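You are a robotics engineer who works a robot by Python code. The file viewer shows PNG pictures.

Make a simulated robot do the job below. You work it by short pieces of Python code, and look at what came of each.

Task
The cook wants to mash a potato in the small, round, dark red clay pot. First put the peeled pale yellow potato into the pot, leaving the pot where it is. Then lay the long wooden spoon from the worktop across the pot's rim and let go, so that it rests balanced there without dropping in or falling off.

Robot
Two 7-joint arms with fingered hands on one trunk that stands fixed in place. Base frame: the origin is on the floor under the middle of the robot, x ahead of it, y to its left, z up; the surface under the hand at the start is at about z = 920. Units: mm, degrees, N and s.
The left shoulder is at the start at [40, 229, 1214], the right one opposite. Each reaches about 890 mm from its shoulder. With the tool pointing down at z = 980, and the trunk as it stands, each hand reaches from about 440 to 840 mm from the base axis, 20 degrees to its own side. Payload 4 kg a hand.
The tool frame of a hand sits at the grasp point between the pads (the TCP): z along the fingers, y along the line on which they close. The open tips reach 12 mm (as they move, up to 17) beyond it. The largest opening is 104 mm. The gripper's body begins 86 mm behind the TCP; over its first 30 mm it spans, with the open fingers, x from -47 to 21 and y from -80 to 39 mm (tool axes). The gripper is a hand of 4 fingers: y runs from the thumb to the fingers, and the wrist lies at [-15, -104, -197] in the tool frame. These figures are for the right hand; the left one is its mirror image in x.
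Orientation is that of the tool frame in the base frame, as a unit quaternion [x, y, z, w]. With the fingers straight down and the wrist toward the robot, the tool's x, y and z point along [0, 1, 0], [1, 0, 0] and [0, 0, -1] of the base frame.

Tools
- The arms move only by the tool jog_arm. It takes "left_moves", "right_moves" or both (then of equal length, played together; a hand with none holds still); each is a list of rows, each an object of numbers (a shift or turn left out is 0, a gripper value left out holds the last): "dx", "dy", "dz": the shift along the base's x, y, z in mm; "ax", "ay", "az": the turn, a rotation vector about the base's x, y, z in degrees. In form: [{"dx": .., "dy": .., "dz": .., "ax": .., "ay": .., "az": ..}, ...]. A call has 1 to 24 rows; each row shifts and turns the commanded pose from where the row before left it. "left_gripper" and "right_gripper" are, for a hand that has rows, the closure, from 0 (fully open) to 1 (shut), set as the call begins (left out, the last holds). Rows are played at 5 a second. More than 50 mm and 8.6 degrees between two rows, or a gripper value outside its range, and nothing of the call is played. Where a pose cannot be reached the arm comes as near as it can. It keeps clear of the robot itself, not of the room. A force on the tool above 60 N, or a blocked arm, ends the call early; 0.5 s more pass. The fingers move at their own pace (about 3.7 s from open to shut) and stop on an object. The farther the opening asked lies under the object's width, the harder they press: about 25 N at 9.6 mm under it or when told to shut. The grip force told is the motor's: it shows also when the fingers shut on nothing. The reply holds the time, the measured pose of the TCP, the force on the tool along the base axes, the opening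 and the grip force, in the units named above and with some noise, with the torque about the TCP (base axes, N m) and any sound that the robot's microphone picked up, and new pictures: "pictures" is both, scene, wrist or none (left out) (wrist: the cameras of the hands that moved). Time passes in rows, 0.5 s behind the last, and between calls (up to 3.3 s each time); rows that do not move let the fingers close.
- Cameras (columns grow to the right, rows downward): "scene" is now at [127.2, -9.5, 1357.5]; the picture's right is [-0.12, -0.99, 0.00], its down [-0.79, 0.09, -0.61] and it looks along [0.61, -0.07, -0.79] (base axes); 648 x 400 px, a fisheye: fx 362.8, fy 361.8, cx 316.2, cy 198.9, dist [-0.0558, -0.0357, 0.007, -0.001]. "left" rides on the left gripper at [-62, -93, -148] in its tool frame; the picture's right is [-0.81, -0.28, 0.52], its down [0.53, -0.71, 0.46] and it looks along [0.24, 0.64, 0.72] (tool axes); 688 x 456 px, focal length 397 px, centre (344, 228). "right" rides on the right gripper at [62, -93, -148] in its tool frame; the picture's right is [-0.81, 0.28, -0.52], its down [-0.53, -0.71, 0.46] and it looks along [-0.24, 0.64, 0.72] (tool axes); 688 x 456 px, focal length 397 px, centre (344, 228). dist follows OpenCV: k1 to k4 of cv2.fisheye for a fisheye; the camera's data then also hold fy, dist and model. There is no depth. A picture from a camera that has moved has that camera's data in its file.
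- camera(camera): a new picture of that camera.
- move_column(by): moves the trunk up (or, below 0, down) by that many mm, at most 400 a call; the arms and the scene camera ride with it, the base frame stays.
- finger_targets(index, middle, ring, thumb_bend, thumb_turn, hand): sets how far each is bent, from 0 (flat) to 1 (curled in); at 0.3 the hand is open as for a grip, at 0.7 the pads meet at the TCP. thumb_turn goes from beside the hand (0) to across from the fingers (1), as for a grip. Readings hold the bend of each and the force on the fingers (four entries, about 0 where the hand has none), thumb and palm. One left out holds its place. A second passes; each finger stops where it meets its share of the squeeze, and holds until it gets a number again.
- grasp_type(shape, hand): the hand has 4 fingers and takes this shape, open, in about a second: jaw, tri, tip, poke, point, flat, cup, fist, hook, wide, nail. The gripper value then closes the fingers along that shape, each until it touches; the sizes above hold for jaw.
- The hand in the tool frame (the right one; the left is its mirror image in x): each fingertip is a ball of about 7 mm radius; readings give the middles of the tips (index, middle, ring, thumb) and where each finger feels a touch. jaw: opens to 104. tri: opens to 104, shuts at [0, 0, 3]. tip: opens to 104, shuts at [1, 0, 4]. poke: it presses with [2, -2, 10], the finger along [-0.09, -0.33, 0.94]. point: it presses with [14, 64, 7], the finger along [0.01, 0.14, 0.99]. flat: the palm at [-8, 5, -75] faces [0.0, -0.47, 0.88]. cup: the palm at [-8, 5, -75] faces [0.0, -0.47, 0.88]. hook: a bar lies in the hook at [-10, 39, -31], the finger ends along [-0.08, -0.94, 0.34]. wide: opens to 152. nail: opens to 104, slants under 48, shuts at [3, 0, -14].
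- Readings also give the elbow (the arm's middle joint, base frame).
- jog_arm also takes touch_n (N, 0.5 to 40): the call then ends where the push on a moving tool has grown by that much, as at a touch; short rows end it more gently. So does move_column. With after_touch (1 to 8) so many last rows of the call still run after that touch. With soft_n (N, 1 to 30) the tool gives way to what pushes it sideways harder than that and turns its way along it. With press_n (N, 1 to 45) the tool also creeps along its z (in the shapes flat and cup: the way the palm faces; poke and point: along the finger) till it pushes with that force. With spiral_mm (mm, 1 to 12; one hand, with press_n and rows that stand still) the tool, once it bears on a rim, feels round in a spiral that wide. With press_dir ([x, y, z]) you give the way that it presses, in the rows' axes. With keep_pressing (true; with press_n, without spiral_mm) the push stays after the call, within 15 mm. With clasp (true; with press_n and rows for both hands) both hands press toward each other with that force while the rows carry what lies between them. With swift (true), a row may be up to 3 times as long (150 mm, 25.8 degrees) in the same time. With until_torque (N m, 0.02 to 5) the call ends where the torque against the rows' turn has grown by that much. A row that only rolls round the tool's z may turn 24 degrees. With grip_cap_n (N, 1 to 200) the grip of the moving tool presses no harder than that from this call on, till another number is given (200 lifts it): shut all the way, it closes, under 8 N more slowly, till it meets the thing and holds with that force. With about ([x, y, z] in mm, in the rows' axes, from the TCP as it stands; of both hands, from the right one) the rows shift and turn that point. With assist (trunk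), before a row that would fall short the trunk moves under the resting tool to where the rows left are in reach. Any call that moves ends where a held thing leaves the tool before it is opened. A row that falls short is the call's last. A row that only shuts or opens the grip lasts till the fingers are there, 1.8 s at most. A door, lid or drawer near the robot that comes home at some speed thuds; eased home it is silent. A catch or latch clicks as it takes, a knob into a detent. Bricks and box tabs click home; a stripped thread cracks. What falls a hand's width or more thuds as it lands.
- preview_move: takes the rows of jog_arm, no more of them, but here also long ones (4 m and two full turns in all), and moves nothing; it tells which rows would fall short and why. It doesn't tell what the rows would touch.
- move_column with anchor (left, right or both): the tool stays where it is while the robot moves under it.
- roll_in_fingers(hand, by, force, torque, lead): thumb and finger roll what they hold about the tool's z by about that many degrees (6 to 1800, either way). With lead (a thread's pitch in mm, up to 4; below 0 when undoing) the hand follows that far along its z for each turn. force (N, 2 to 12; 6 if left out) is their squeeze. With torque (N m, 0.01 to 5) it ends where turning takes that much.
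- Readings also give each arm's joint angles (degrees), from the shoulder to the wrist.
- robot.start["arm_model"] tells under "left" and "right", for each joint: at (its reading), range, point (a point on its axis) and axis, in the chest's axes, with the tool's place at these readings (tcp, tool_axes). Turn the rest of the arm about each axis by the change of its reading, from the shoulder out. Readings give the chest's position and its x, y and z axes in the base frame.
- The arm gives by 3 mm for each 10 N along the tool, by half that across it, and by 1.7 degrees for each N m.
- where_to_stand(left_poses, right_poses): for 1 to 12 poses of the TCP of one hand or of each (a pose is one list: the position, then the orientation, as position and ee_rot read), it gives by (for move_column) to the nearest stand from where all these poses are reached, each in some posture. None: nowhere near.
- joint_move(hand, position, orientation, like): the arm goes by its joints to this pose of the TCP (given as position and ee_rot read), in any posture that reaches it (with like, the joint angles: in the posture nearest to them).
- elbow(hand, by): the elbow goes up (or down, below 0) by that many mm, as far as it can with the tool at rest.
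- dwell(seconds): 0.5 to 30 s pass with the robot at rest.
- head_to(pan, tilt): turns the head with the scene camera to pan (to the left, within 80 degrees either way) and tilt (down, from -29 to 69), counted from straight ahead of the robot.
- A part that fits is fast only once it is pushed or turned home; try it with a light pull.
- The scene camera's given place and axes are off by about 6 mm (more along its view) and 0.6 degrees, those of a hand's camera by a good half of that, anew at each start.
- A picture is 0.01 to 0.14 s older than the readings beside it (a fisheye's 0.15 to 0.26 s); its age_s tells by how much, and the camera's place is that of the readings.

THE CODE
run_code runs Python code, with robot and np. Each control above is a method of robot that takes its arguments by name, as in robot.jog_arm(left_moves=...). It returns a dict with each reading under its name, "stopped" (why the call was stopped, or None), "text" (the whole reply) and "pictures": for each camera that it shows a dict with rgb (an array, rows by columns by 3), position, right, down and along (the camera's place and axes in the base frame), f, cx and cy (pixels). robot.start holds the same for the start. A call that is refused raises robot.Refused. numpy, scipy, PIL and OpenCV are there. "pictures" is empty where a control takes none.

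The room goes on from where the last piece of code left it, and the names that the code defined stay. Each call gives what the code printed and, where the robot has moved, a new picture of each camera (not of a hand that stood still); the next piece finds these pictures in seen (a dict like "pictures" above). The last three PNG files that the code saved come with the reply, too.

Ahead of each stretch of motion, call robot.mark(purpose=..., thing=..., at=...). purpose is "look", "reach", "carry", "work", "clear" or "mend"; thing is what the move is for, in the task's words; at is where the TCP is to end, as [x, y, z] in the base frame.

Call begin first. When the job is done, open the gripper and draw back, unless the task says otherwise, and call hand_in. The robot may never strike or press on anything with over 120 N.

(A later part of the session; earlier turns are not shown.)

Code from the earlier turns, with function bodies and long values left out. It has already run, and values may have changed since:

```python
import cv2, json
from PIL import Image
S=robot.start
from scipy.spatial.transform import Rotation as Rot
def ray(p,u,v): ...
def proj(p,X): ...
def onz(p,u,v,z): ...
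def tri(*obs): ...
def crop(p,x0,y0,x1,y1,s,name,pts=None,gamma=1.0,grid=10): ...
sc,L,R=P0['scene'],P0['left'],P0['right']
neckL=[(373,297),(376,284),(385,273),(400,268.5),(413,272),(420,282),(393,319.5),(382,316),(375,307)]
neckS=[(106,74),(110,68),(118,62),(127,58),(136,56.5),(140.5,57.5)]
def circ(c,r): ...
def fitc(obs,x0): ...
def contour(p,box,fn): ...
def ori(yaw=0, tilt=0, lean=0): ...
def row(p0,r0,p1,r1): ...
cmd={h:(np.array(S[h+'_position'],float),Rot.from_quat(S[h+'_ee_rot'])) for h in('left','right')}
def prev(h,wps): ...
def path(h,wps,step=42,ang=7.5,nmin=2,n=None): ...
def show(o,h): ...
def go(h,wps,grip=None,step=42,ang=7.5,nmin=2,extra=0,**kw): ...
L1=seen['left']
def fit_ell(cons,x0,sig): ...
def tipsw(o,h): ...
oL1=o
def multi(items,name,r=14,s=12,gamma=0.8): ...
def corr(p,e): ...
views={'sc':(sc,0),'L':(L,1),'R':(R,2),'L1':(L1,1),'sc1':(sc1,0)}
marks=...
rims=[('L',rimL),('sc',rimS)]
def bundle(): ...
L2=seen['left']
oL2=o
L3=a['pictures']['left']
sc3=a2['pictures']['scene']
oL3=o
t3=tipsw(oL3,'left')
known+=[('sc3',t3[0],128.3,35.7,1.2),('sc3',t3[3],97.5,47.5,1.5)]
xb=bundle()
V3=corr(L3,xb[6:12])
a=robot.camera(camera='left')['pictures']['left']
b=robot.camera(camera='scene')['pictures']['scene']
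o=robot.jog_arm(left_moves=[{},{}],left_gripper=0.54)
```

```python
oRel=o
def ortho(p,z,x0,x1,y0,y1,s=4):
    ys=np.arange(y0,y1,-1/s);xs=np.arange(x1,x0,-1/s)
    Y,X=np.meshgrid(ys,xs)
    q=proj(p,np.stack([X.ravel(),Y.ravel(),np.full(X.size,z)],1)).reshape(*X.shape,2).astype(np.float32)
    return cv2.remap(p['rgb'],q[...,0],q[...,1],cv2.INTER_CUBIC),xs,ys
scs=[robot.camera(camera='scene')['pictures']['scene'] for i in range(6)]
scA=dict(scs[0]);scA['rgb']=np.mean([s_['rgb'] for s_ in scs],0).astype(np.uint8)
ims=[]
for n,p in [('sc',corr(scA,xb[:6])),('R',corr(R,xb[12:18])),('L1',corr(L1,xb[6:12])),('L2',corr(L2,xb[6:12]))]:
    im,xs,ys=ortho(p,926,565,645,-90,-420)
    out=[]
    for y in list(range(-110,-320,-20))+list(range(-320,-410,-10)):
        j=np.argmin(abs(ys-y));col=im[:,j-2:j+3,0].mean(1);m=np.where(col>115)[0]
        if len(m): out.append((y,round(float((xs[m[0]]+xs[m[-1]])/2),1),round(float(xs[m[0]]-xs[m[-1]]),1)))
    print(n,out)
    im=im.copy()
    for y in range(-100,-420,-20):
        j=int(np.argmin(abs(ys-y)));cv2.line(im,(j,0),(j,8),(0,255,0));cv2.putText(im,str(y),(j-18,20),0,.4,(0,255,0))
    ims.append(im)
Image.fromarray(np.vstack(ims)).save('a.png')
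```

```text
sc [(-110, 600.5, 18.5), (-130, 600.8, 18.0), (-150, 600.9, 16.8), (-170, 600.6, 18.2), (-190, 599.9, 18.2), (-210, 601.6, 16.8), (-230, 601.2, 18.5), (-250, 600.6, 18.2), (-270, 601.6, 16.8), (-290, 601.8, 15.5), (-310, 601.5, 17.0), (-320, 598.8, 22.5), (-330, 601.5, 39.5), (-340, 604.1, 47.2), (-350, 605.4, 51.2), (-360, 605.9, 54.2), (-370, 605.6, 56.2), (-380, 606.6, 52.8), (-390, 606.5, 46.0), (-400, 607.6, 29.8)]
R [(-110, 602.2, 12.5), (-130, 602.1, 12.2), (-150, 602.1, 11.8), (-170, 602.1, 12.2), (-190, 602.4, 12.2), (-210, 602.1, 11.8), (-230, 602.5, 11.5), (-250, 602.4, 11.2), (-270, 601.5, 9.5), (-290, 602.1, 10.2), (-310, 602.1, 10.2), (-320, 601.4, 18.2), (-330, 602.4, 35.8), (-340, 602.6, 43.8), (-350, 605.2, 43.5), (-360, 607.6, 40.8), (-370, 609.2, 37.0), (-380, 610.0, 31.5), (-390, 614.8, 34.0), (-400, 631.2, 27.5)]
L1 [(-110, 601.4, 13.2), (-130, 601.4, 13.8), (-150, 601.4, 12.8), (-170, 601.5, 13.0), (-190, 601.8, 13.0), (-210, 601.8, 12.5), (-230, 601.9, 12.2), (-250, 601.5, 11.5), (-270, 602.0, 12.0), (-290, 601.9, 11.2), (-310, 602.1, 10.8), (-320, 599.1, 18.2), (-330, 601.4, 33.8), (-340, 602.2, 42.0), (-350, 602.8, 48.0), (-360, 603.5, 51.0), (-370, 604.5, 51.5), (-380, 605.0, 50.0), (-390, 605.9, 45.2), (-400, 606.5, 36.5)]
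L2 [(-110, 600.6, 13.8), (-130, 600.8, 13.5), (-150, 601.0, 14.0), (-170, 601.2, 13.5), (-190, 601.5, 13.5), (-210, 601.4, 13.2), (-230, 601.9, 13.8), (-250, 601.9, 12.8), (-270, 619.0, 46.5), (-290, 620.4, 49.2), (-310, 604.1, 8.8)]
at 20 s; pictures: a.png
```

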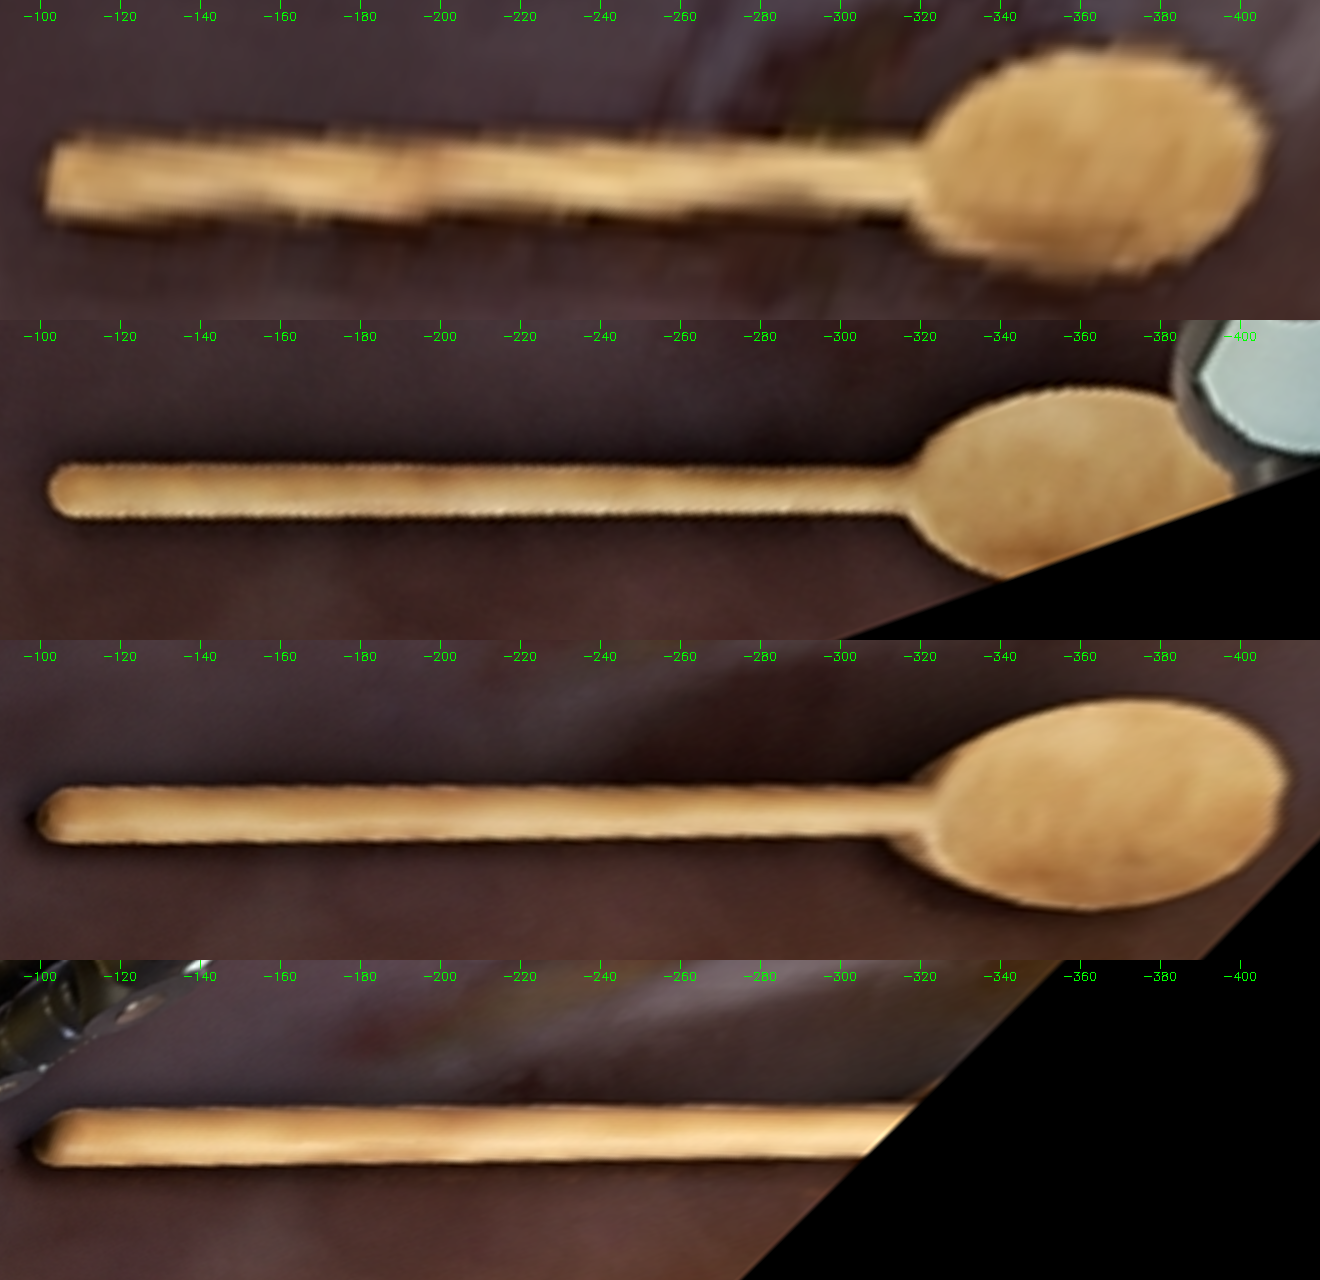

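```python
for yaw in (30,40,50):
    for t in (3,6):
        for ex in (0,12):
            r=prev('right',[((601,-266,985),ori(0,3)),((601,-266,928),ori(0,3)),((570,-230,1150),ori(0,3)),((560,50,1160),ori(20,t)),((644.5+ex*.8,253.5+ex*.6,1145),ori(yaw,t)),((644.5+ex*.8,253.5+ex*.6,1115),ori(yaw,t))])
            print(yaw,t,ex,r[:125].replace('\n',' '))
print(cmd['left'][0])
print(prev('left',[((643,252,1170),ori(-60)),((520,500,1250),ori(-60))]))
```

```text
30 3 0 right hand would fall short: row 5, 6 (row 5: joint 2 at its end (1 is at the shoulder); short by 15.0 mm and 1.0 degrees; no
30 3 12 right hand would fall short: row 5, 6 (row 5: joint 2 at its end (1 is at the shoulder); short by 29.0 mm and 1.0 degrees; no
30 6 0 right hand would fall short: row 5 (row 5: joint 2 at its end (1 is at the shoulder); short by 5.0 mm and 0.0 degrees; anothe
30 6 12 right hand would fall short: row 5, 6 (row 5: joint 2 at its end (1 is at the shoulder); short by 17.0 mm and 1.0 degrees; no
40 3 0 right hand would fall short: row 5, 6 (row 5: joint 2 at its end (1 is at the shoulder); short by 13.0 mm and 1.0 degrees; no
40 3 12 right hand would fall short: row 5, 6 (row 5: joint 2 at its end (1 is at the shoulder); short by 26.0 mm and 2.0 degrees; no
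40 6 0 every row is in reach right fingertips at the last pose, as now bent (base frame): [[682.0, 295.0, 1117.0], [694.0, 282.0, 11
40 6 12 right hand would fall short: row 5, 6 (row 5: joint 2 at its end (1 is at the shoulder); short by 15.0 mm and 1.0 degrees; no
50 3 0 right hand would fall short: row 5, 6 (row 5: joint 7 at its end (1 is at the shoulder); short by 28.0 mm and 4.0 degrees; no
50 3 12 right hand would fall short: row 5, 6 (row 5: joint 7 at its end (1 is at the shoulder); short by 39.0 mm and 5.0 degrees; no
50 6 0 right hand would fall short: row 5, 6 (row 5: joint 7 at its end (1 is at the shoulder); short by 19.0 mm and 3.0 degrees; an
50 6 12 right hand would fall short: row 5, 6 (row 5: joint 7 at its end (1 is at the shoulder); short by 29.0 mm and 4.0 degrees; no
[ 642.1  251.5 1109.2]
every row is in reach
left fingertips at the last pose, as now bent (base frame): [[528.0, 472.0, 1244.0], [543.0, 481.0, 1244.0], [541.0, 517.0, 1314.0], [504.0, 530.0, 1245.0]]
at 20 s; pictures: scene, left
```

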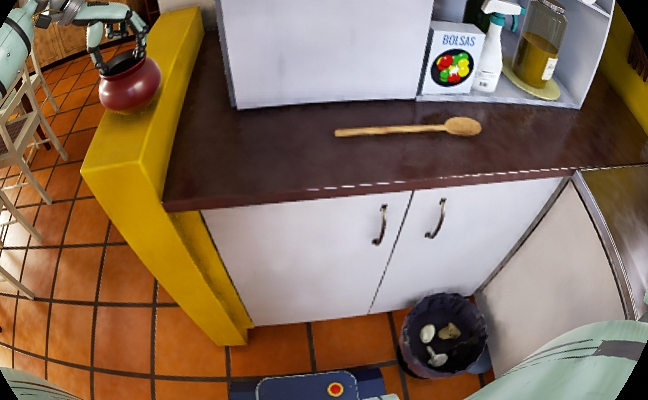

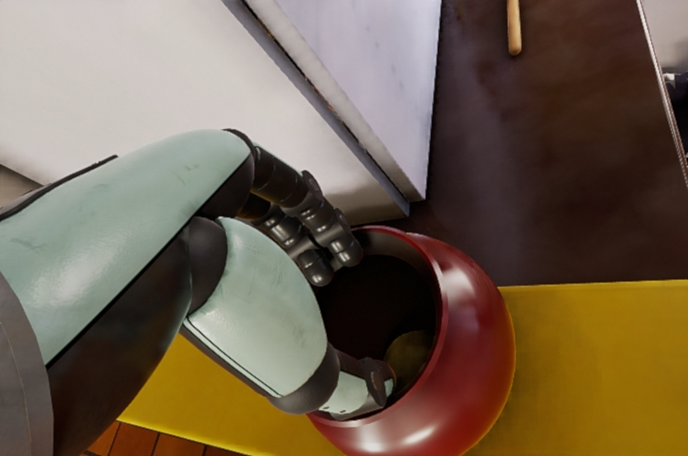

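```python
for yaw,t,ln in [(36,10,0),(40,10,0),(44,10,0),(36,12,0),(40,12,0),(32,10,-5),(36,10,-5),(40,10,-5)]:
    for ex in (12,30):
        r=prev('right',[((601,-266,985),ori(0,8,ln)),((601,-266,928),ori(0,8,ln)),((570,-230,1150),ori(0,8,ln)),((560,50,1160),ori(20,t,ln)),((644.5+ex*.8,253.5+ex*.6,1145),ori(yaw,t,ln)),((644.5+ex*.8,253.5+ex*.6,1115),ori(yaw,t,ln))])
        print(yaw,t,ln,ex,r[:125].replace('\n',' '))
```

```text
36 10 0 12 every row is in reach right fingertips at the last pose, as now bent (base frame): [[694.0, 299.0, 1121.0], [705.0, 286.0, 11
36 10 0 30 right hand would fall short: row 5, 6 (row 5: joint 2 at its end (1 is at the shoulder); short by 20.0 mm and 1.0 degrees; no
40 10 0 12 every row is in reach right fingertips at the last pose, as now bent (base frame): [[692.0, 301.0, 1121.0], [703.0, 289.0, 11
40 10 0 30 right hand would fall short: row 5, 6 (row 5: joint 2 at its end (1 is at the shoulder); short by 19.0 mm and 2.0 degrees; no
44 10 0 12 every row is in reach right fingertips at the last pose, as now bent (base frame): [[689.0, 304.0, 1121.0], [701.0, 293.0, 11
44 10 0 30 right hand would fall short: row 5, 6 (row 5: joint 2, 7 at its end (1 is at the shoulder); short by 21.0 mm and 2.0 degrees;
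36 12 0 12 every row is in reach right fingertips at the last pose, as now bent (base frame): [[694.0, 298.0, 1123.0], [705.0, 285.0, 11
36 12 0 30 right hand would fall short: row 5, 6 (row 5: joint 2 at its end (1 is at the shoulder); short by 12.0 mm and 1.0 degrees; no
40 12 0 12 every row is in reach right fingertips at the last pose, as now bent (base frame): [[691.0, 301.0, 1123.0], [703.0, 289.0, 11
40 12 0 30 right hand would fall short: row 5, 6 (row 5: joint 2 at its end (1 is at the shoulder); short by 12.0 mm and 1.0 degrees; no
32 10 -5 12 every row is in reach right fingertips at the last pose, as now bent (base frame): [[697.0, 296.0, 1122.0], [707.0, 282.0, 11
32 10 -5 30 right hand would fall short: row 5, 6 (row 5: joint 2 at its end (1 is at the shoulder); short by 16.0 mm and 1.0 degrees; no
36 10 -5 12 every row is in reach right fingertips at the last pose, as now bent (base frame): [[694.0, 299.0, 1122.0], [705.0, 286.0, 11
36 10 -5 30 right hand would fall short: row 5, 6 (row 5: joint 2 at its end (1 is at the shoulder); short by 16.0 mm and 1.0 degrees; no
40 10 -5 12 every row is in reach right fingertips at the last pose, as now bent (base frame): [[691.0, 302.0, 1122.0], [703.0, 290.0, 11
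40 10 -5 30 right hand would fall short: row 5, 6 (row 5: joint 2 at its end (1 is at the shoulder); short by 18.0 mm and 1.0 degrees; no
at 20 s; pictures: scene
```

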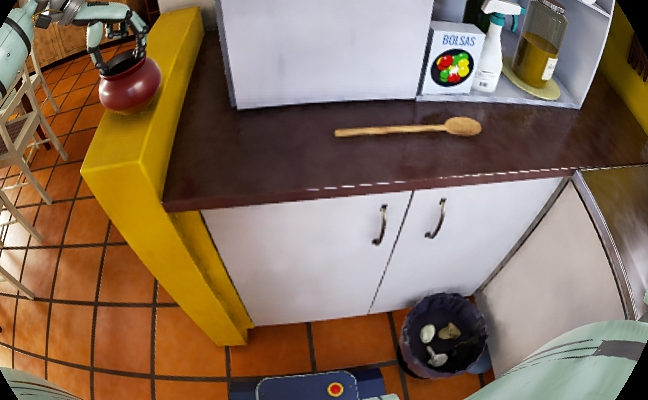

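```python
robot.mark(purpose='clear',thing='clay pot',at=[520,500,1250])
rows,poses=path('left',[((642.5,252,1160),ori(-60))],step=20)
o=robot.jog_arm(left_moves=[{},{}]+rows,left_gripper=0.66);cmd['left']=poses[-1]
show(o,'left')
L4=robot.camera(camera='left')['pictures']['left'];oL4=o
crop(L4,330,235,540,456,4,'a.png',pts=proj(corr(L4,xb[6:12]),circ(xb[25:28],xb[28])[::12]),gamma=.6,grid=20)
if not o['stopped'] and max(o['left_finger forces'])<1:
    robot.mark(purpose='reach',thing='long wooden spoon',at=[601,-266,930])
    robot.grasp_type(shape='tri',hand='right')
    rr,pr=path('right',[((590,-258,1100),ori(0,7)),((600,-266,975),ori(0,8))])
    rl,pl=path('left',[((520,500,1250),ori(-60))],n=len(rr))
    t=robot.preview_move(left_moves=rl,right_moves=rr)['text'];print(t)
    if 'every row' in t:
        o=robot.jog_arm(left_moves=rl,right_moves=rr,left_gripper=0.0,right_gripper=0.70)
        cmd['left']=pl[-1];cmd['right']=pr[-1];print(o['text'])
```

```text
stopped None t 23.1
  position [642.7, 254.6, 1157.5]
  ee_rot [0.966, 0.257, -0.002, 0.001]
  force [-0.5, -0.7, 0.4]
  ft_torque [0.0, -0.02, 0.03]
  width 33.7
  gripper_force 0.1
  bend [0.56, 0.56, 0.95, 0.57, 1.0]
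  finger forces [0.0, 0.0, 0.1, 0.0, 0.1, 0.0]
  fingertips [[-8.6, 23.5, 3.3], [9.6, 25.1, 4.0], [25.1, -6.9, -56.2], [-0.3, -25.0, 3.1]]
  joint angles [91.6, 42.8, -64.6, 68.7, 101.7, -83.5, -32.7]
  elbow [312.4, 443.4, 1234.6]
every row is in reach
left fingertips at the last pose, as now bent (base frame): [[525.0, 476.0, 1244.0], [541.0, 484.0, 1244.0], [539.0, 520.0, 1304.0], [508.0, 523.0, 1245.0]]
right fingertips at the last pose, as now bent (base frame): [[655.0, -258.0, 979.0], [656.0, -276.0, 979.0], [584.0, -292.0, 1023.0], [539.0, -267.0, 964.0]]
clock: 26.9
left_position: [522.6, 501.8, 1246.7]
left_ee_rot: [0.966, 0.257, -0.001, 0.001]
left_force: [-0.4, -0.4, -0.1]
left_ft_torque: [0.01, -0.04, -0.01]
left_width: 95.7
left_gripper_force: 0.1
left_shape: tri
left_bend: [0.3, 0.3, 0.95, 0.35, 0.97]
left_finger forces: [0.1, 0.0, 0.0, 0.1, 0.0, 0.0]
left_fingertips: [[-9.1, 59.6, 2.5], [8.9, 59.5, 3.9], [25.1, -6.9, -56.2], [0.3, -60.3, 1.1]]
left_joint angles: [103.4, 62.2, -61.0, 55.9, 107.2, -108.5, -53.7]
left_elbow: [215.3, 519.5, 1270.5]
right_position: [597.6, -266.6, 972.4]
right_ee_rot: [0.705, 0.706, 0.048, 0.049]
right_force: [-0.2, -0.7, 0.7]
right_ft_torque: [0.01, 0.05, 0.02]
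right_width: 30.8
right_gripper_force: 0.0
right_shape: tri
right_bend: [0.57, 0.58, 0.95, 0.58, 1.0]
right_finger forces: [0.0, 0.1, 0.1, 0.1, 0.1, 0.0]
right_fingertips: [[9.0, 22.6, 3.4], [-8.7, 22.5, 4.4], [-24.8, -6.9, -55.0], [0.0, -23.7, 2.8]]
right_joint angles: [91.7, 59.5, -101.4, 112.2, -135.5, 57.3, -111.0]
right_elbow: [239.7, -512.1, 1214.8]
left joints allow a turn about the tool's z of: [10.0, -180.0]
right joints allow a turn about the tool's z of: [310.0, -30.0]
trunk travel left (down, up): [-419.0, 88.0]
chest position: [16.6, -0.8, 1213.0]
chest axes: [[0.9999, 0.0, -0.0136], [0.0, 1.0, -0.0001], [0.0136, 0.0001, 0.9999]]
head pan, tilt: [-6.9, 51.5]
at 27 s; pictures: scene, right, left, a.png
```

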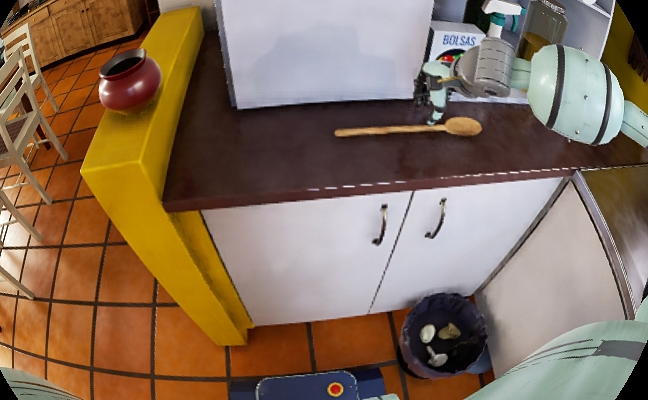

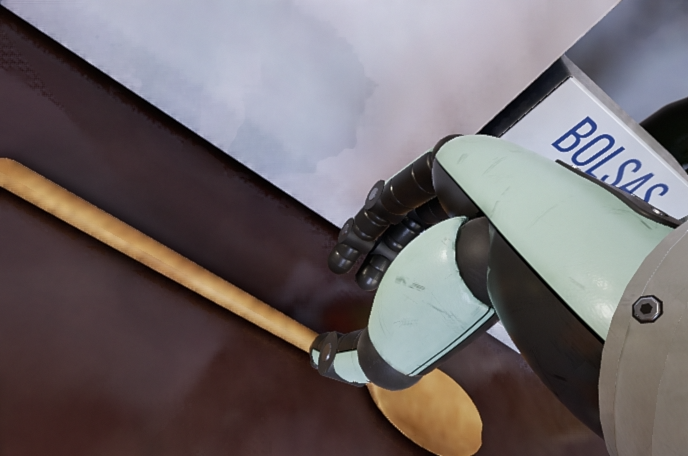

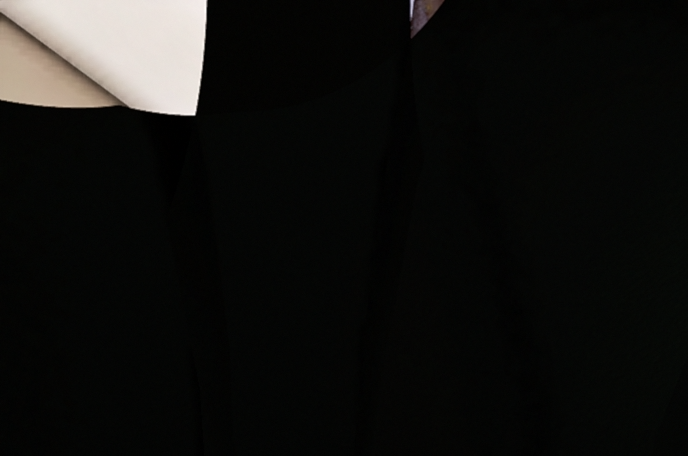

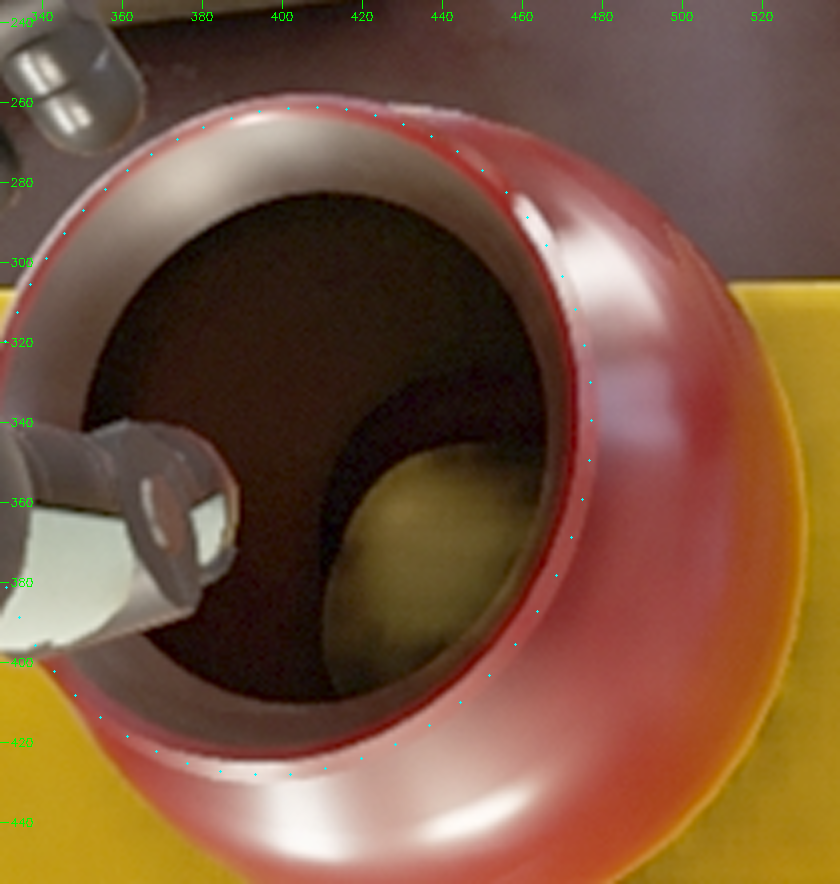

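```python
R1=robot.camera(camera='right')['pictures']['right'];oR1=o
print('tcp from cam',R1['position']-Rot.from_quat(o['right_ee_rot']).apply([62,-93,-148]))
ims=[]
for n,p,z in [('R',corr(R,xb[12:18]),926),('R1',corr(R1,xb[12:18]),926),('R1',corr(R1,xb[12:18]),932),('L1',corr(L1,xb[6:12]),932)]:
    im,xs,ys=ortho(p,z,565,645,-90,-420)
    out=[]
    for y in list(range(-110,-300,-20)):
        j=np.argmin(abs(ys-y));col=im[:,j-2:j+3,0].mean(1);m=np.where(col>100)[0]
        if len(m): out.append((y,round(float((xs[m[0]]+xs[m[-1]])/2),1),round(float(xs[m[0]]-xs[m[-1]]),1)))
    print(n,z,out)
    im=im.copy()
    for y in range(-100,-420,-20):
        j=int(np.argmin(abs(ys-y)));cv2.line(im,(j,0),(j,8),(0,255,0));cv2.putText(im,str(y),(j-18,20),0,.4,(0,255,0))
    ims.append(im)
Image.fromarray(np.vstack(ims)).save('a.png')
crop(R1,280,220,500,456,5,'b.png',pts=proj(corr(R1,xb[12:18]),tipsw(o,'right')),grid=20)
```

```text
tcp from cam [ 600.7 -265.1  972.6]
R 926 [(-110, 602.2, 13.0), (-130, 602.2, 12.5), (-150, 602.2, 12.5), (-170, 602.1, 12.8), (-190, 602.4, 12.8), (-210, 602.2, 12.0), (-230, 602.4, 11.8), (-250, 602.4, 11.2), (-270, 602.0, 10.5), (-290, 602.2, 10.5)]
R1 926 [(-110, 603.4, 10.8), (-130, 601.2, 14.5), (-150, 601.5, 14.5), (-170, 601.5, 14.0), (-190, 601.5, 14.0), (-210, 601.6, 13.8), (-230, 601.8, 13.5), (-250, 601.9, 13.2), (-270, 601.8, 12.5), (-290, 600.1, 8.2)]
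R1 932 [(-110, 601.1, 6.2), (-130, 597.5, 14.0), (-150, 597.5, 14.0), (-170, 597.6, 13.8), (-190, 597.8, 13.5), (-210, 597.8, 13.0), (-230, 598.0, 13.0), (-250, 598.0, 12.5), (-270, 597.8, 12.0), (-290, 596.2, 12.5)]
L1 932 [(-110, 599.1, 13.2), (-130, 599.0, 13.0), (-150, 599.1, 13.2), (-170, 599.4, 12.8), (-190, 599.5, 12.5), (-210, 599.5, 12.5), (-230, 599.4, 12.2), (-250, 599.8, 12.0), (-270, 599.8, 11.5), (-290, 599.9, 11.8)]
at 29 s; pictures: a.png, b.png
```

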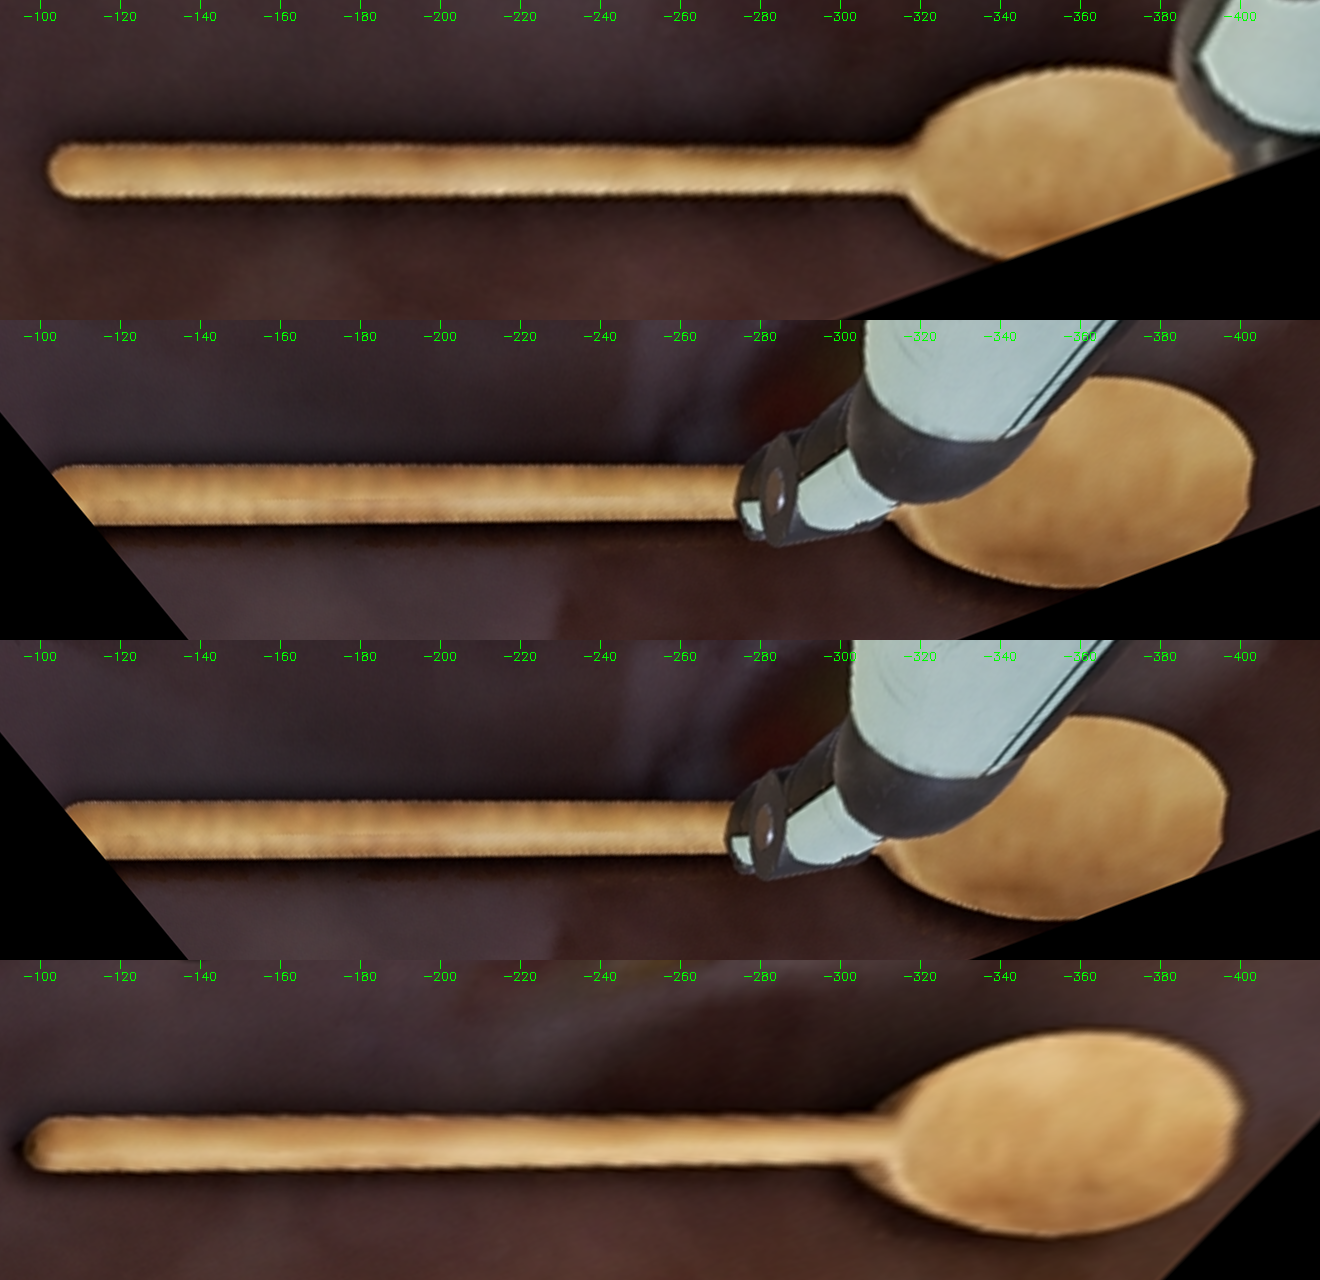

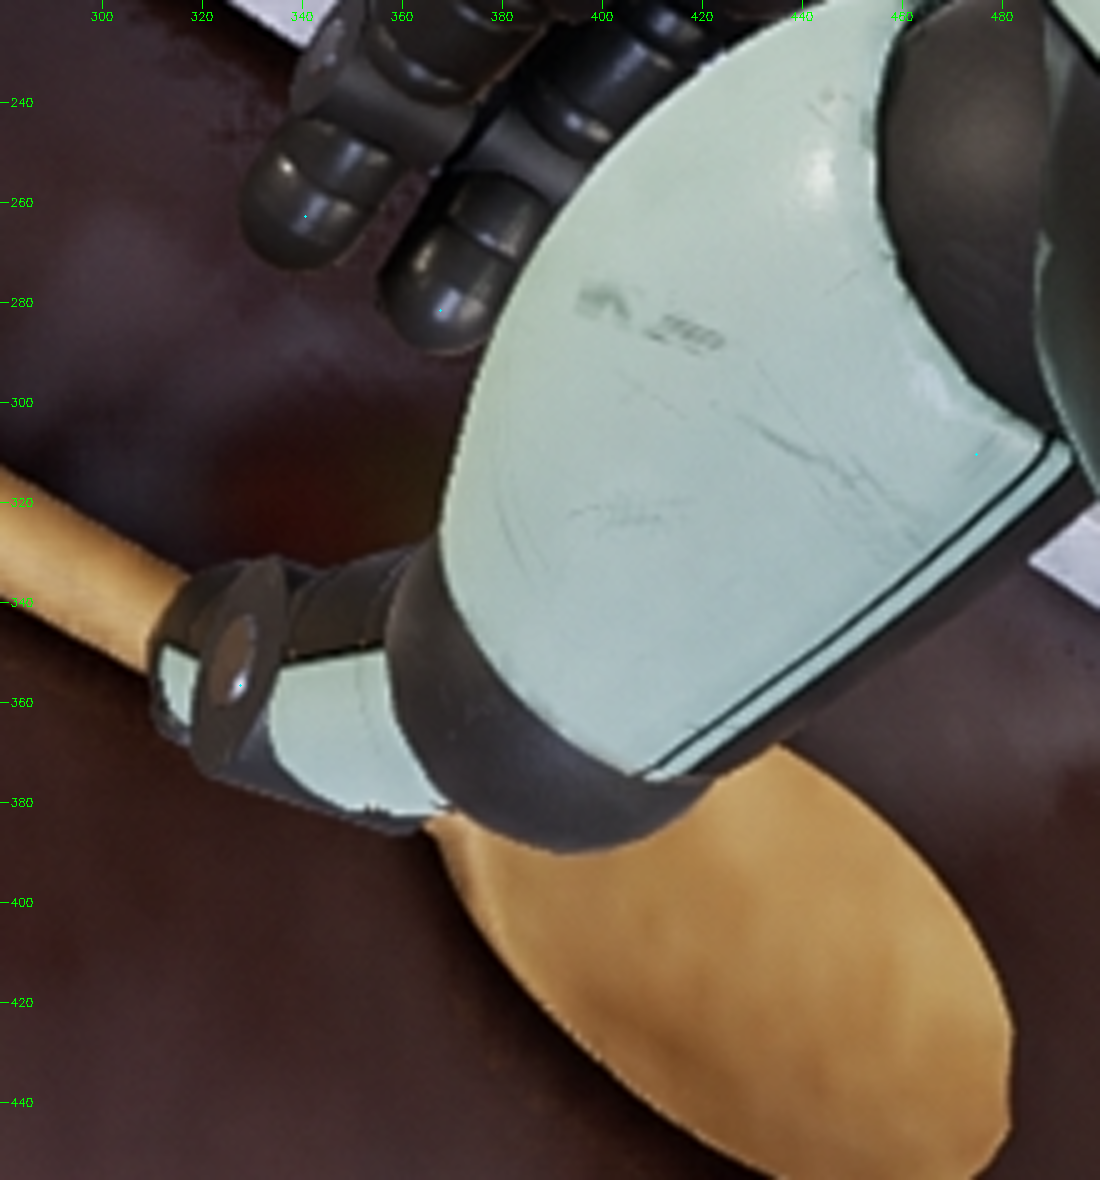

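```python
robot.mark(purpose='reach',thing='long wooden spoon',at=[602,-267,930])
o=go('right',[((601.5,-267.5,950),ori(0,8)),((601.5,-267.5,929),ori(0,8))],grip=0.75,step=5,touch_n=2.0)
show(o,'right');print(o.get('right_touch'));print(tipsw(o,'right'))
```

```text
stopped stopped in row 11 (right hand): the force on the tool changed by as much as was asked; the commanded pose now lies on the row's line, as far along as the tool got t 31.9
  position [600.7, -268.7, 936.0]
  ee_rot [0.705, 0.706, 0.047, 0.049]
  force [0.3, -0.5, -0.4]
  ft_torque [0.02, 0.0, -0.01]
  width 26.5
  gripper_force 0.0
  bend [0.6, 0.6, 0.95, 0.59, 1.0]
  finger forces [0.0, 0.0, 0.0, 0.1, 0.0, 0.0]
  fingertips [[8.3, 19.6, 4.0], [-9.6, 20.2, 3.6], [-24.9, -6.8, -55.8], [-0.3, -22.0, 2.8]]
  joint angles [87.2, 58.6, -102.0, 110.1, -140.5, 54.5, -108.5]
  elbow [242.4, -506.9, 1199.6]
None
[[ 620.7 -260.4  934.7]
 [ 621.2 -278.3  935.2]
 [ 586.4 -293.5  990.4]
 [ 579.3 -269.   930.2]]
at 32 s; pictures: scene, right
```

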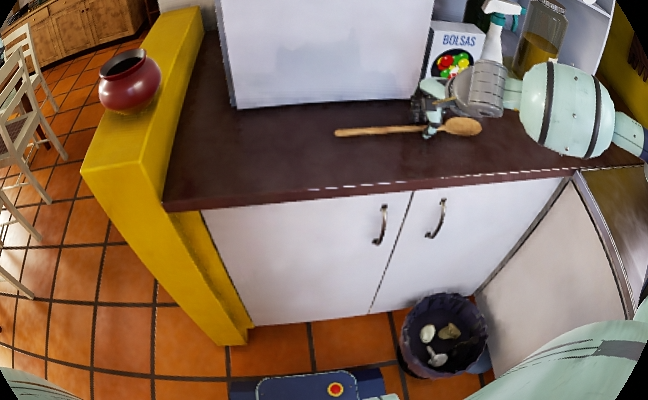

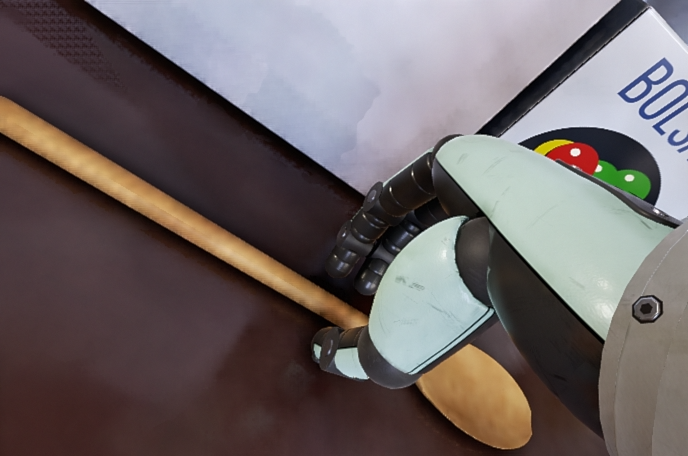

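```python
R2=seen['right']
print('tcp from cam',R2['position']-Rot.from_quat(o['right_ee_rot']).apply([62,-93,-148]))
o=robot.jog_arm(right_moves=[dict(dz=-1,dx=.2,dy=.2)]*4+[{},{}],touch_n=3.5)
show(o,'right');print(o.get('right_touch'),o.get('right_mean force'));print(tipsw(o,'right'))
```

```text
tcp from cam [ 601.5 -266.7  936.2]
stopped stopped in row 3 (right hand): the force on the tool changed by as much as was asked; the commanded pose now lies on the row's line, as far along as the tool got t 35.2
  position [600.8, -268.1, 934.2]
  ee_rot [0.705, 0.706, 0.047, 0.049]
  force [-0.5, 0.1, -0.7]
  ft_torque [-0.02, 0.0, -0.01]
  width 26.5
  gripper_force 0.0
  bend [0.6, 0.6, 0.95, 0.59, 1.0]
  finger forces [0.1, 0.0, 0.0, 0.0, 0.1, 0.0]
  fingertips [[8.3, 19.6, 4.0], [-9.6, 20.2, 3.6], [-24.9, -6.8, -55.8], [-0.3, -22.0, 2.8]]
  joint angles [87.1, 58.7, -101.9, 110.2, -140.6, 54.5, -108.5]
  elbow [244.4, -505.0, 1199.2]
None None
[[ 620.8 -259.8  932.9]
 [ 621.3 -277.7  933.4]
 [ 586.5 -292.9  988.6]
 [ 579.4 -268.4  928.4]]
at 35 s; pictures: scene
```

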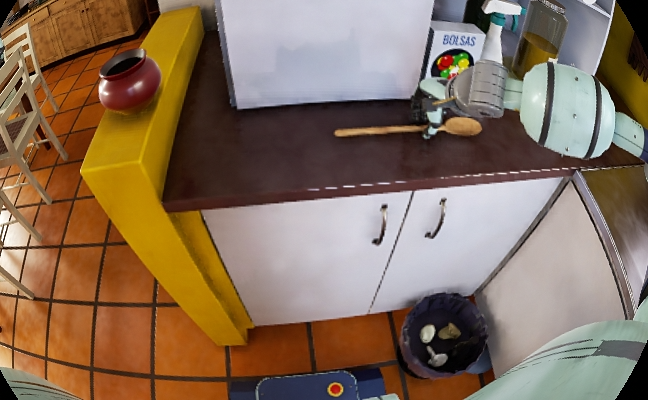

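```python
robot.mark(purpose='reach',thing='long wooden spoon',at=[602,-267,932])
o=robot.jog_arm(right_moves=[dict(dz=-.8,ay=1.5,dx=.4),dict(dz=-.8,ay=1.5,dx=.3)],right_gripper=0.81)
show(o,'right');print(tipsw(o,'right'))
o=robot.jog_arm(right_moves=[{},{}],right_gripper=1.0,grip_cap_n=7.5)
show(o,'right');print(o.get('right_touch'),o.get('right_mean force'));print(tipsw(o,'right'))
```

```text
stopped None t 36.4
  position [600.9, -268.1, 935.3]
  ee_rot [0.706, 0.707, 0.034, 0.03]
  force [-1.3, 0.1, 2.9]
  ft_torque [0.04, 0.01, -0.01]
  width 18.6
  gripper_force 4.1
  bend [0.68, 0.69, 0.98, 0.81, 1.0]
  finger forces [2.7, 1.1, 0.0, 0.1, 4.2, 0.0]
  fingertips [[7.8, 11.9, 2.8], [-9.1, 11.9, 0.7], [-24.9, -7.7, -59.4], [0.8, -5.7, -1.3]]
  joint angles [88.0, 57.8, -102.1, 108.3, -135.9, 54.5, -111.3]
  elbow [248.9, -505.4, 1201.9]
[[ 613.  -260.3  933.6]
 [ 612.8 -277.2  935.6]
 [ 587.9 -293.3  993.6]
 [ 595.1 -267.3  936.1]]
stopped None t 38.1
  position [599.8, -268.3, 935.4]
  ee_rot [0.706, 0.706, 0.033, 0.031]
  force [1.2, -0.4, 2.6]
  ft_torque [0.01, -0.02, -0.01]
  width 12.7
  gripper_force 5.2
  bend [0.68, 0.67, 1.0, 0.65, 1.0]
  finger forces [1.8, 1.0, 0.0, 0.1, 1.9, 0.1]
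  fingertips [[8.5, 10.0, 3.4], [-9.2, 12.3, 2.9], [-25.3, -5.0, -64.5], [0.4, -10.1, 1.2]]
  joint angles [87.9, 57.9, -102.1, 108.7, -136.2, 54.7, -111.0]
  elbow [250.9, -505.8, 1198.4]
[[7.8, 6.8, 5.3], [-9.1, 5.7, 5.1], None, [-0.5, -4.4, 5.3]] [0.26, -0.2, 1.14]
[[ 610.1 -259.8  932.9]
 [ 612.3 -277.5  933.6]
 [ 589.  -293.8  999.1]
 [ 589.8 -267.9  933.3]]
at 38 s; pictures: scene, right
```

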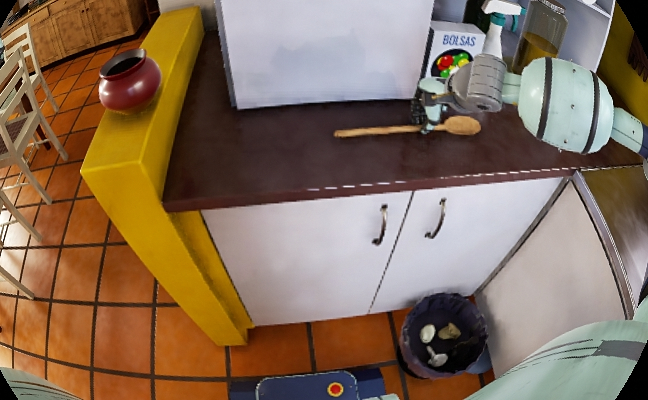

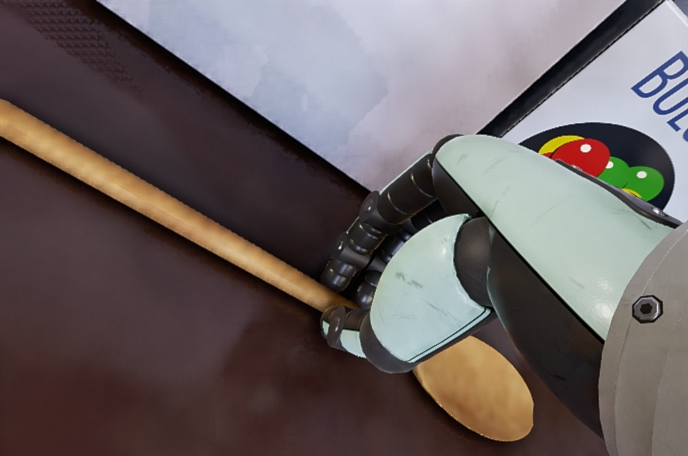

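```python
oG=o
R3=robot.camera(camera='right')['pictures']['right']
print(o['text'])
def toolcam(p,h='right'):
    q=dict(p);q['position']=np.array([62.,-93,-148])
    M=Rot.from_quat(S['right_ee_rot']).inv()
    q['position']=M.apply(R['position']-np.array(S['right_position']))
    for k in('right','down','along'): q[k]=M.apply(R[k])
    q['position']=np.array([62.,-93,-148])
    return corr(q,xb[12:18])
def handle_line(p,us):
    out=[]
    im=p['rgb'].astype(float)
    for u in us:
        col=im[:,u-1:u+2].mean(1);m=(col[:,0]>95)&(col[:,0]-col[:,2]>35)&(col[:,1]>.55*col[:,0])
        v0=117+u*0.56
        idx=[v for v in np.where(m)[0] if abs(v-v0)<45]
        out.append((u,idx[0]-.5,idx[-1]+.5))
    return out
T=toolcam(R3);print(T['position'],T['along'])
for u,a,b in handle_line(R3,range(20,320,40)):
    o_,d=ray(T,u,(a+b)/2);X=o_+d*(0.6-o_[1])/d[1]
    print(u,a,b,X,onz(corr(R3,xb[12:18]),u,(a+b)/2,927))
print('tcp from cam',R3['position']-Rot.from_quat(o['right_ee_rot']).apply([62,-93,-148]))
crop(R3,270,230,420,380,7,'a.png',pts=proj(T,np.array(o['right_fingertips'])),gamma=.6)
b=robot.camera(camera='scene')['pictures']['scene'];crop(b,390,85,495,150,10,'b.png',gamma=.6)
```

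```text
clock: 38.1
left_position: [522.7, 501.5, 1246.5]
left_ee_rot: [0.966, 0.257, -0.002, 0.001]
left_force: [-1.0, -0.6, 0.4]
left_mean force: [-0.07, -0.22, -0.23]
left_ft_torque: [-0.02, 0.01, -0.01]
left_width: 95.7
left_gripper_force: 0.2
left_shape: tri
left_bend: [0.3, 0.3, 0.95, 0.35, 0.97]
left_finger forces: [0.0, 0.0, 0.0, 0.1, 0.1, 0.0]
left_fingertips: [[-9.1, 59.6, 2.5], [8.9, 59.5, 3.9], [25.1, -6.9, -56.2], [0.3, -60.3, 1.1]]
left_joint angles: [103.3, 62.2, -61.0, 55.9, 107.2, -108.5, -53.6]
left_elbow: [215.3, 519.5, 1270.5]
right_position: [599.8, -268.3, 935.4]
right_ee_rot: [0.706, 0.706, 0.033, 0.031]
right_force: [1.2, -0.4, 2.6]
right_mean force: [0.26, -0.2, 1.14]
right_ft_torque: [0.01, -0.02, -0.01]
right_width: 12.7
right_gripper_force: 5.2
right_shape: tri
right_bend: [0.68, 0.67, 1.0, 0.65, 1.0]
right_finger forces: [1.8, 1.0, 0.0, 0.1, 1.9, 0.1]
right_fingertips: [[8.5, 10.0, 3.4], [-9.2, 12.3, 2.9], [-25.3, -5.0, -64.5], [0.4, -10.1, 1.2]]
right_touch: [[7.8, 6.8, 5.3], [-9.1, 5.7, 5.1], -, [-0.5, -4.4, 5.3]]
right_joint angles: [87.9, 57.9, -102.1, 108.7, -136.2, 54.7, -111.0]
right_elbow: [250.9, -505.8, 1198.4]
right joints allow a turn about the tool's z of: [320.0, -30.0]
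trunk travel left (down, up): [-419.0, 88.0]
chest position: [16.6, -0.9, 1213.0]
chest axes: [[0.9999, 0.0, -0.0135], [0.0, 1.0, 0.0], [0.0135, 0.0, 0.9999]]
head pan, tilt: [-6.9, 51.5]
[  63.5  -94.9 -149.3] [-0.2  0.6  0.7]
20 108.5 145.5 [151.9   0.6  15.4] [ 597.7 -119.4  927. ]
60 131.5 167.5 [135.6   0.6  14.5] [ 598.1 -134.6  927. ]
100 154.5 189.5 [118.5   0.6  13.7] [ 598.5 -150.7  927. ]
140 178.5 211.5 [100.7   0.6  13.2] [ 598.7 -167.8  927. ]
180 200.5 233.5 [82.1  0.6 11.9] [ 599.4 -185.5  927. ]
220 224.5 255.5 [62.6  0.6 11.3] [ 599.7 -204.6  927. ]
260 247.5 277.5 [42.1  0.6 10.3] [ 600.3 -224.6  927. ]
300 271.5 299.5 [20.5  0.6  9.6] [ 600.6 -246.   927. ]
tcp from cam [ 600.6 -267.3  934.1]
at 41 s; pictures: a.png, b.png
```

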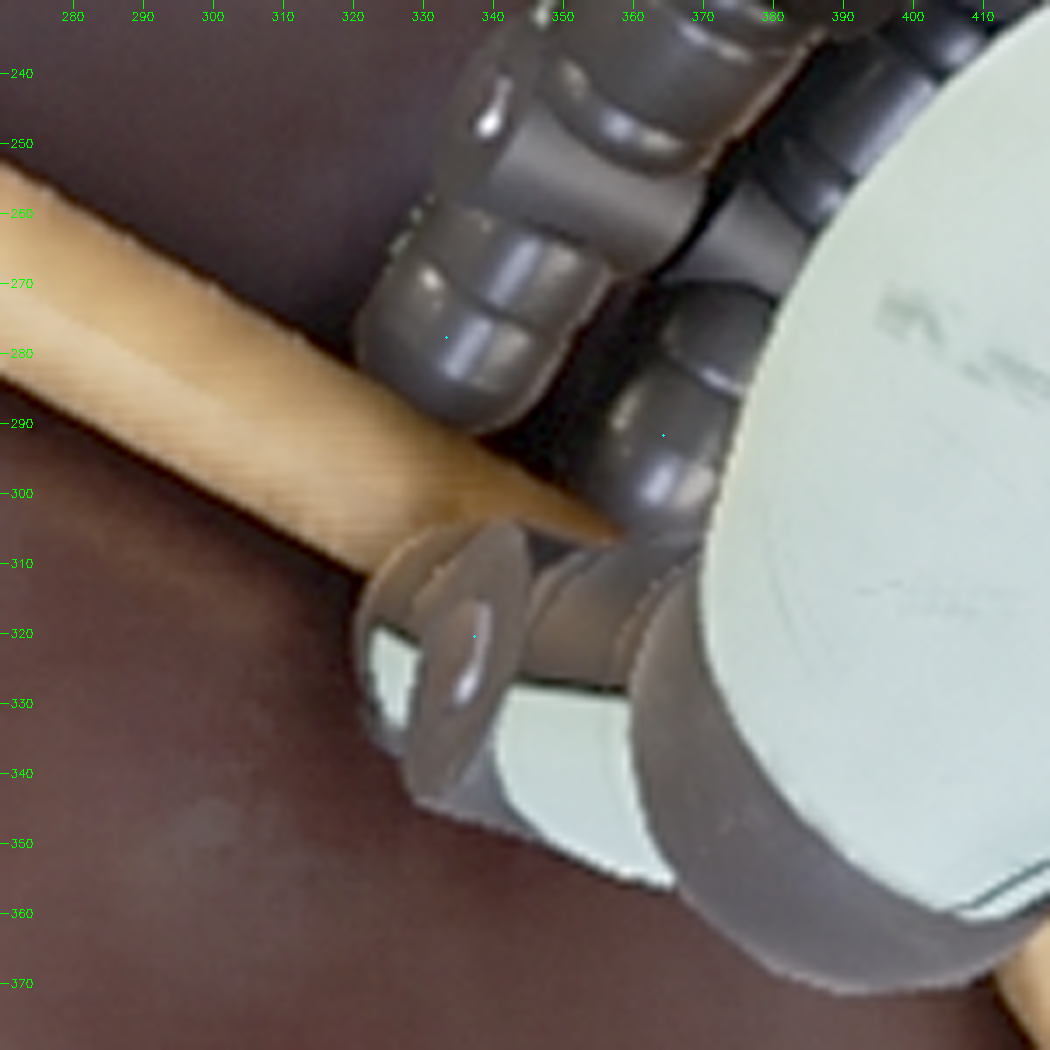

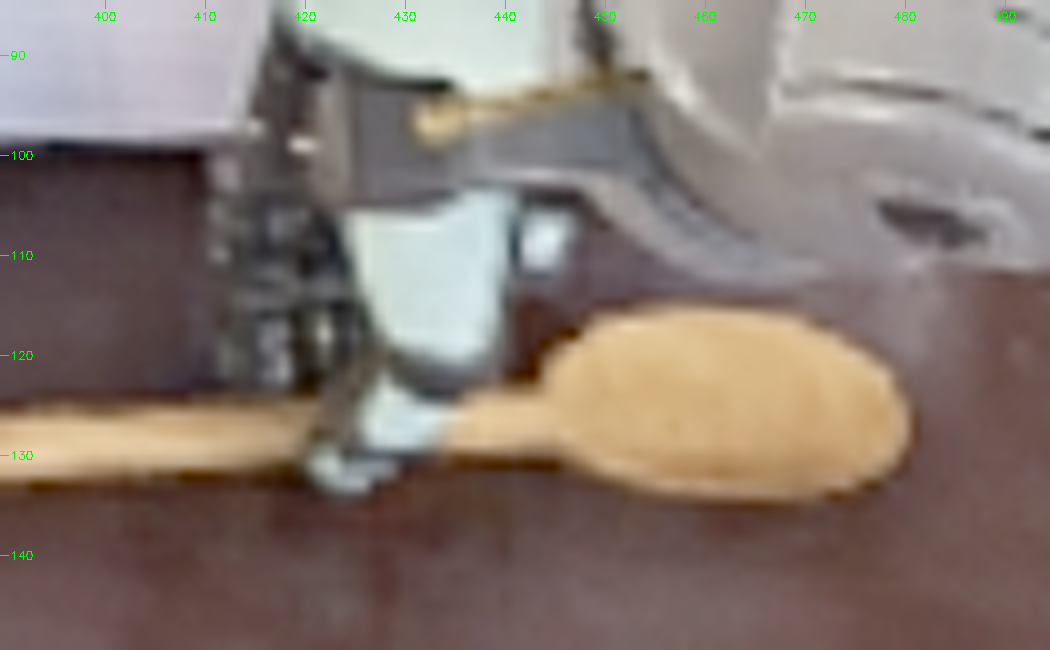

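```python
robot.mark(purpose='mend',thing='long wooden spoon',at=[601,-267,931])
o=robot.jog_arm(right_moves=[{},{},dict(dz=-1),dict(dz=-1),{},{}],right_gripper=0.77,press_n=2.5,press_dir=[0,0,-1])
show(o,'right');print(o.get('right_touch'),o.get('right_mean force'));print(tipsw(o,'right'))
```

```text
stopped None t 43.3
  position [599.1, -267.6, 933.8]
  ee_rot [0.706, 0.707, 0.033, 0.03]
  force [0.5, -1.7, 3.5]
  ft_torque [0.01, 0.04, 0.04]
  width 24.4
  gripper_force 0.0
  bend [0.61, 0.61, 0.96, 0.61, 1.0]
  finger forces [0.1, 0.0, 0.0, 0.0, 3.8, 0.0]
  fingertips [[8.6, 18.4, 3.3], [-9.2, 18.5, 4.0], [-25.6, -7.4, -56.1], [0.8, -19.0, 3.3]]
  joint angles [87.8, 57.9, -102.0, 108.5, -136.0, 54.6, -111.1]
  elbow [250.9, -505.8, 1198.4]
[None, None, None, [4.7, -21.9, 12.2]] [0.39, -0.3, 4.39]
[[ 617.7 -259.   932.2]
 [ 617.9 -276.8  931.4]
 [ 586.8 -293.5  988.9]
 [ 580.5 -266.8  928.8]]
at 43 s; pictures: scene, right
```

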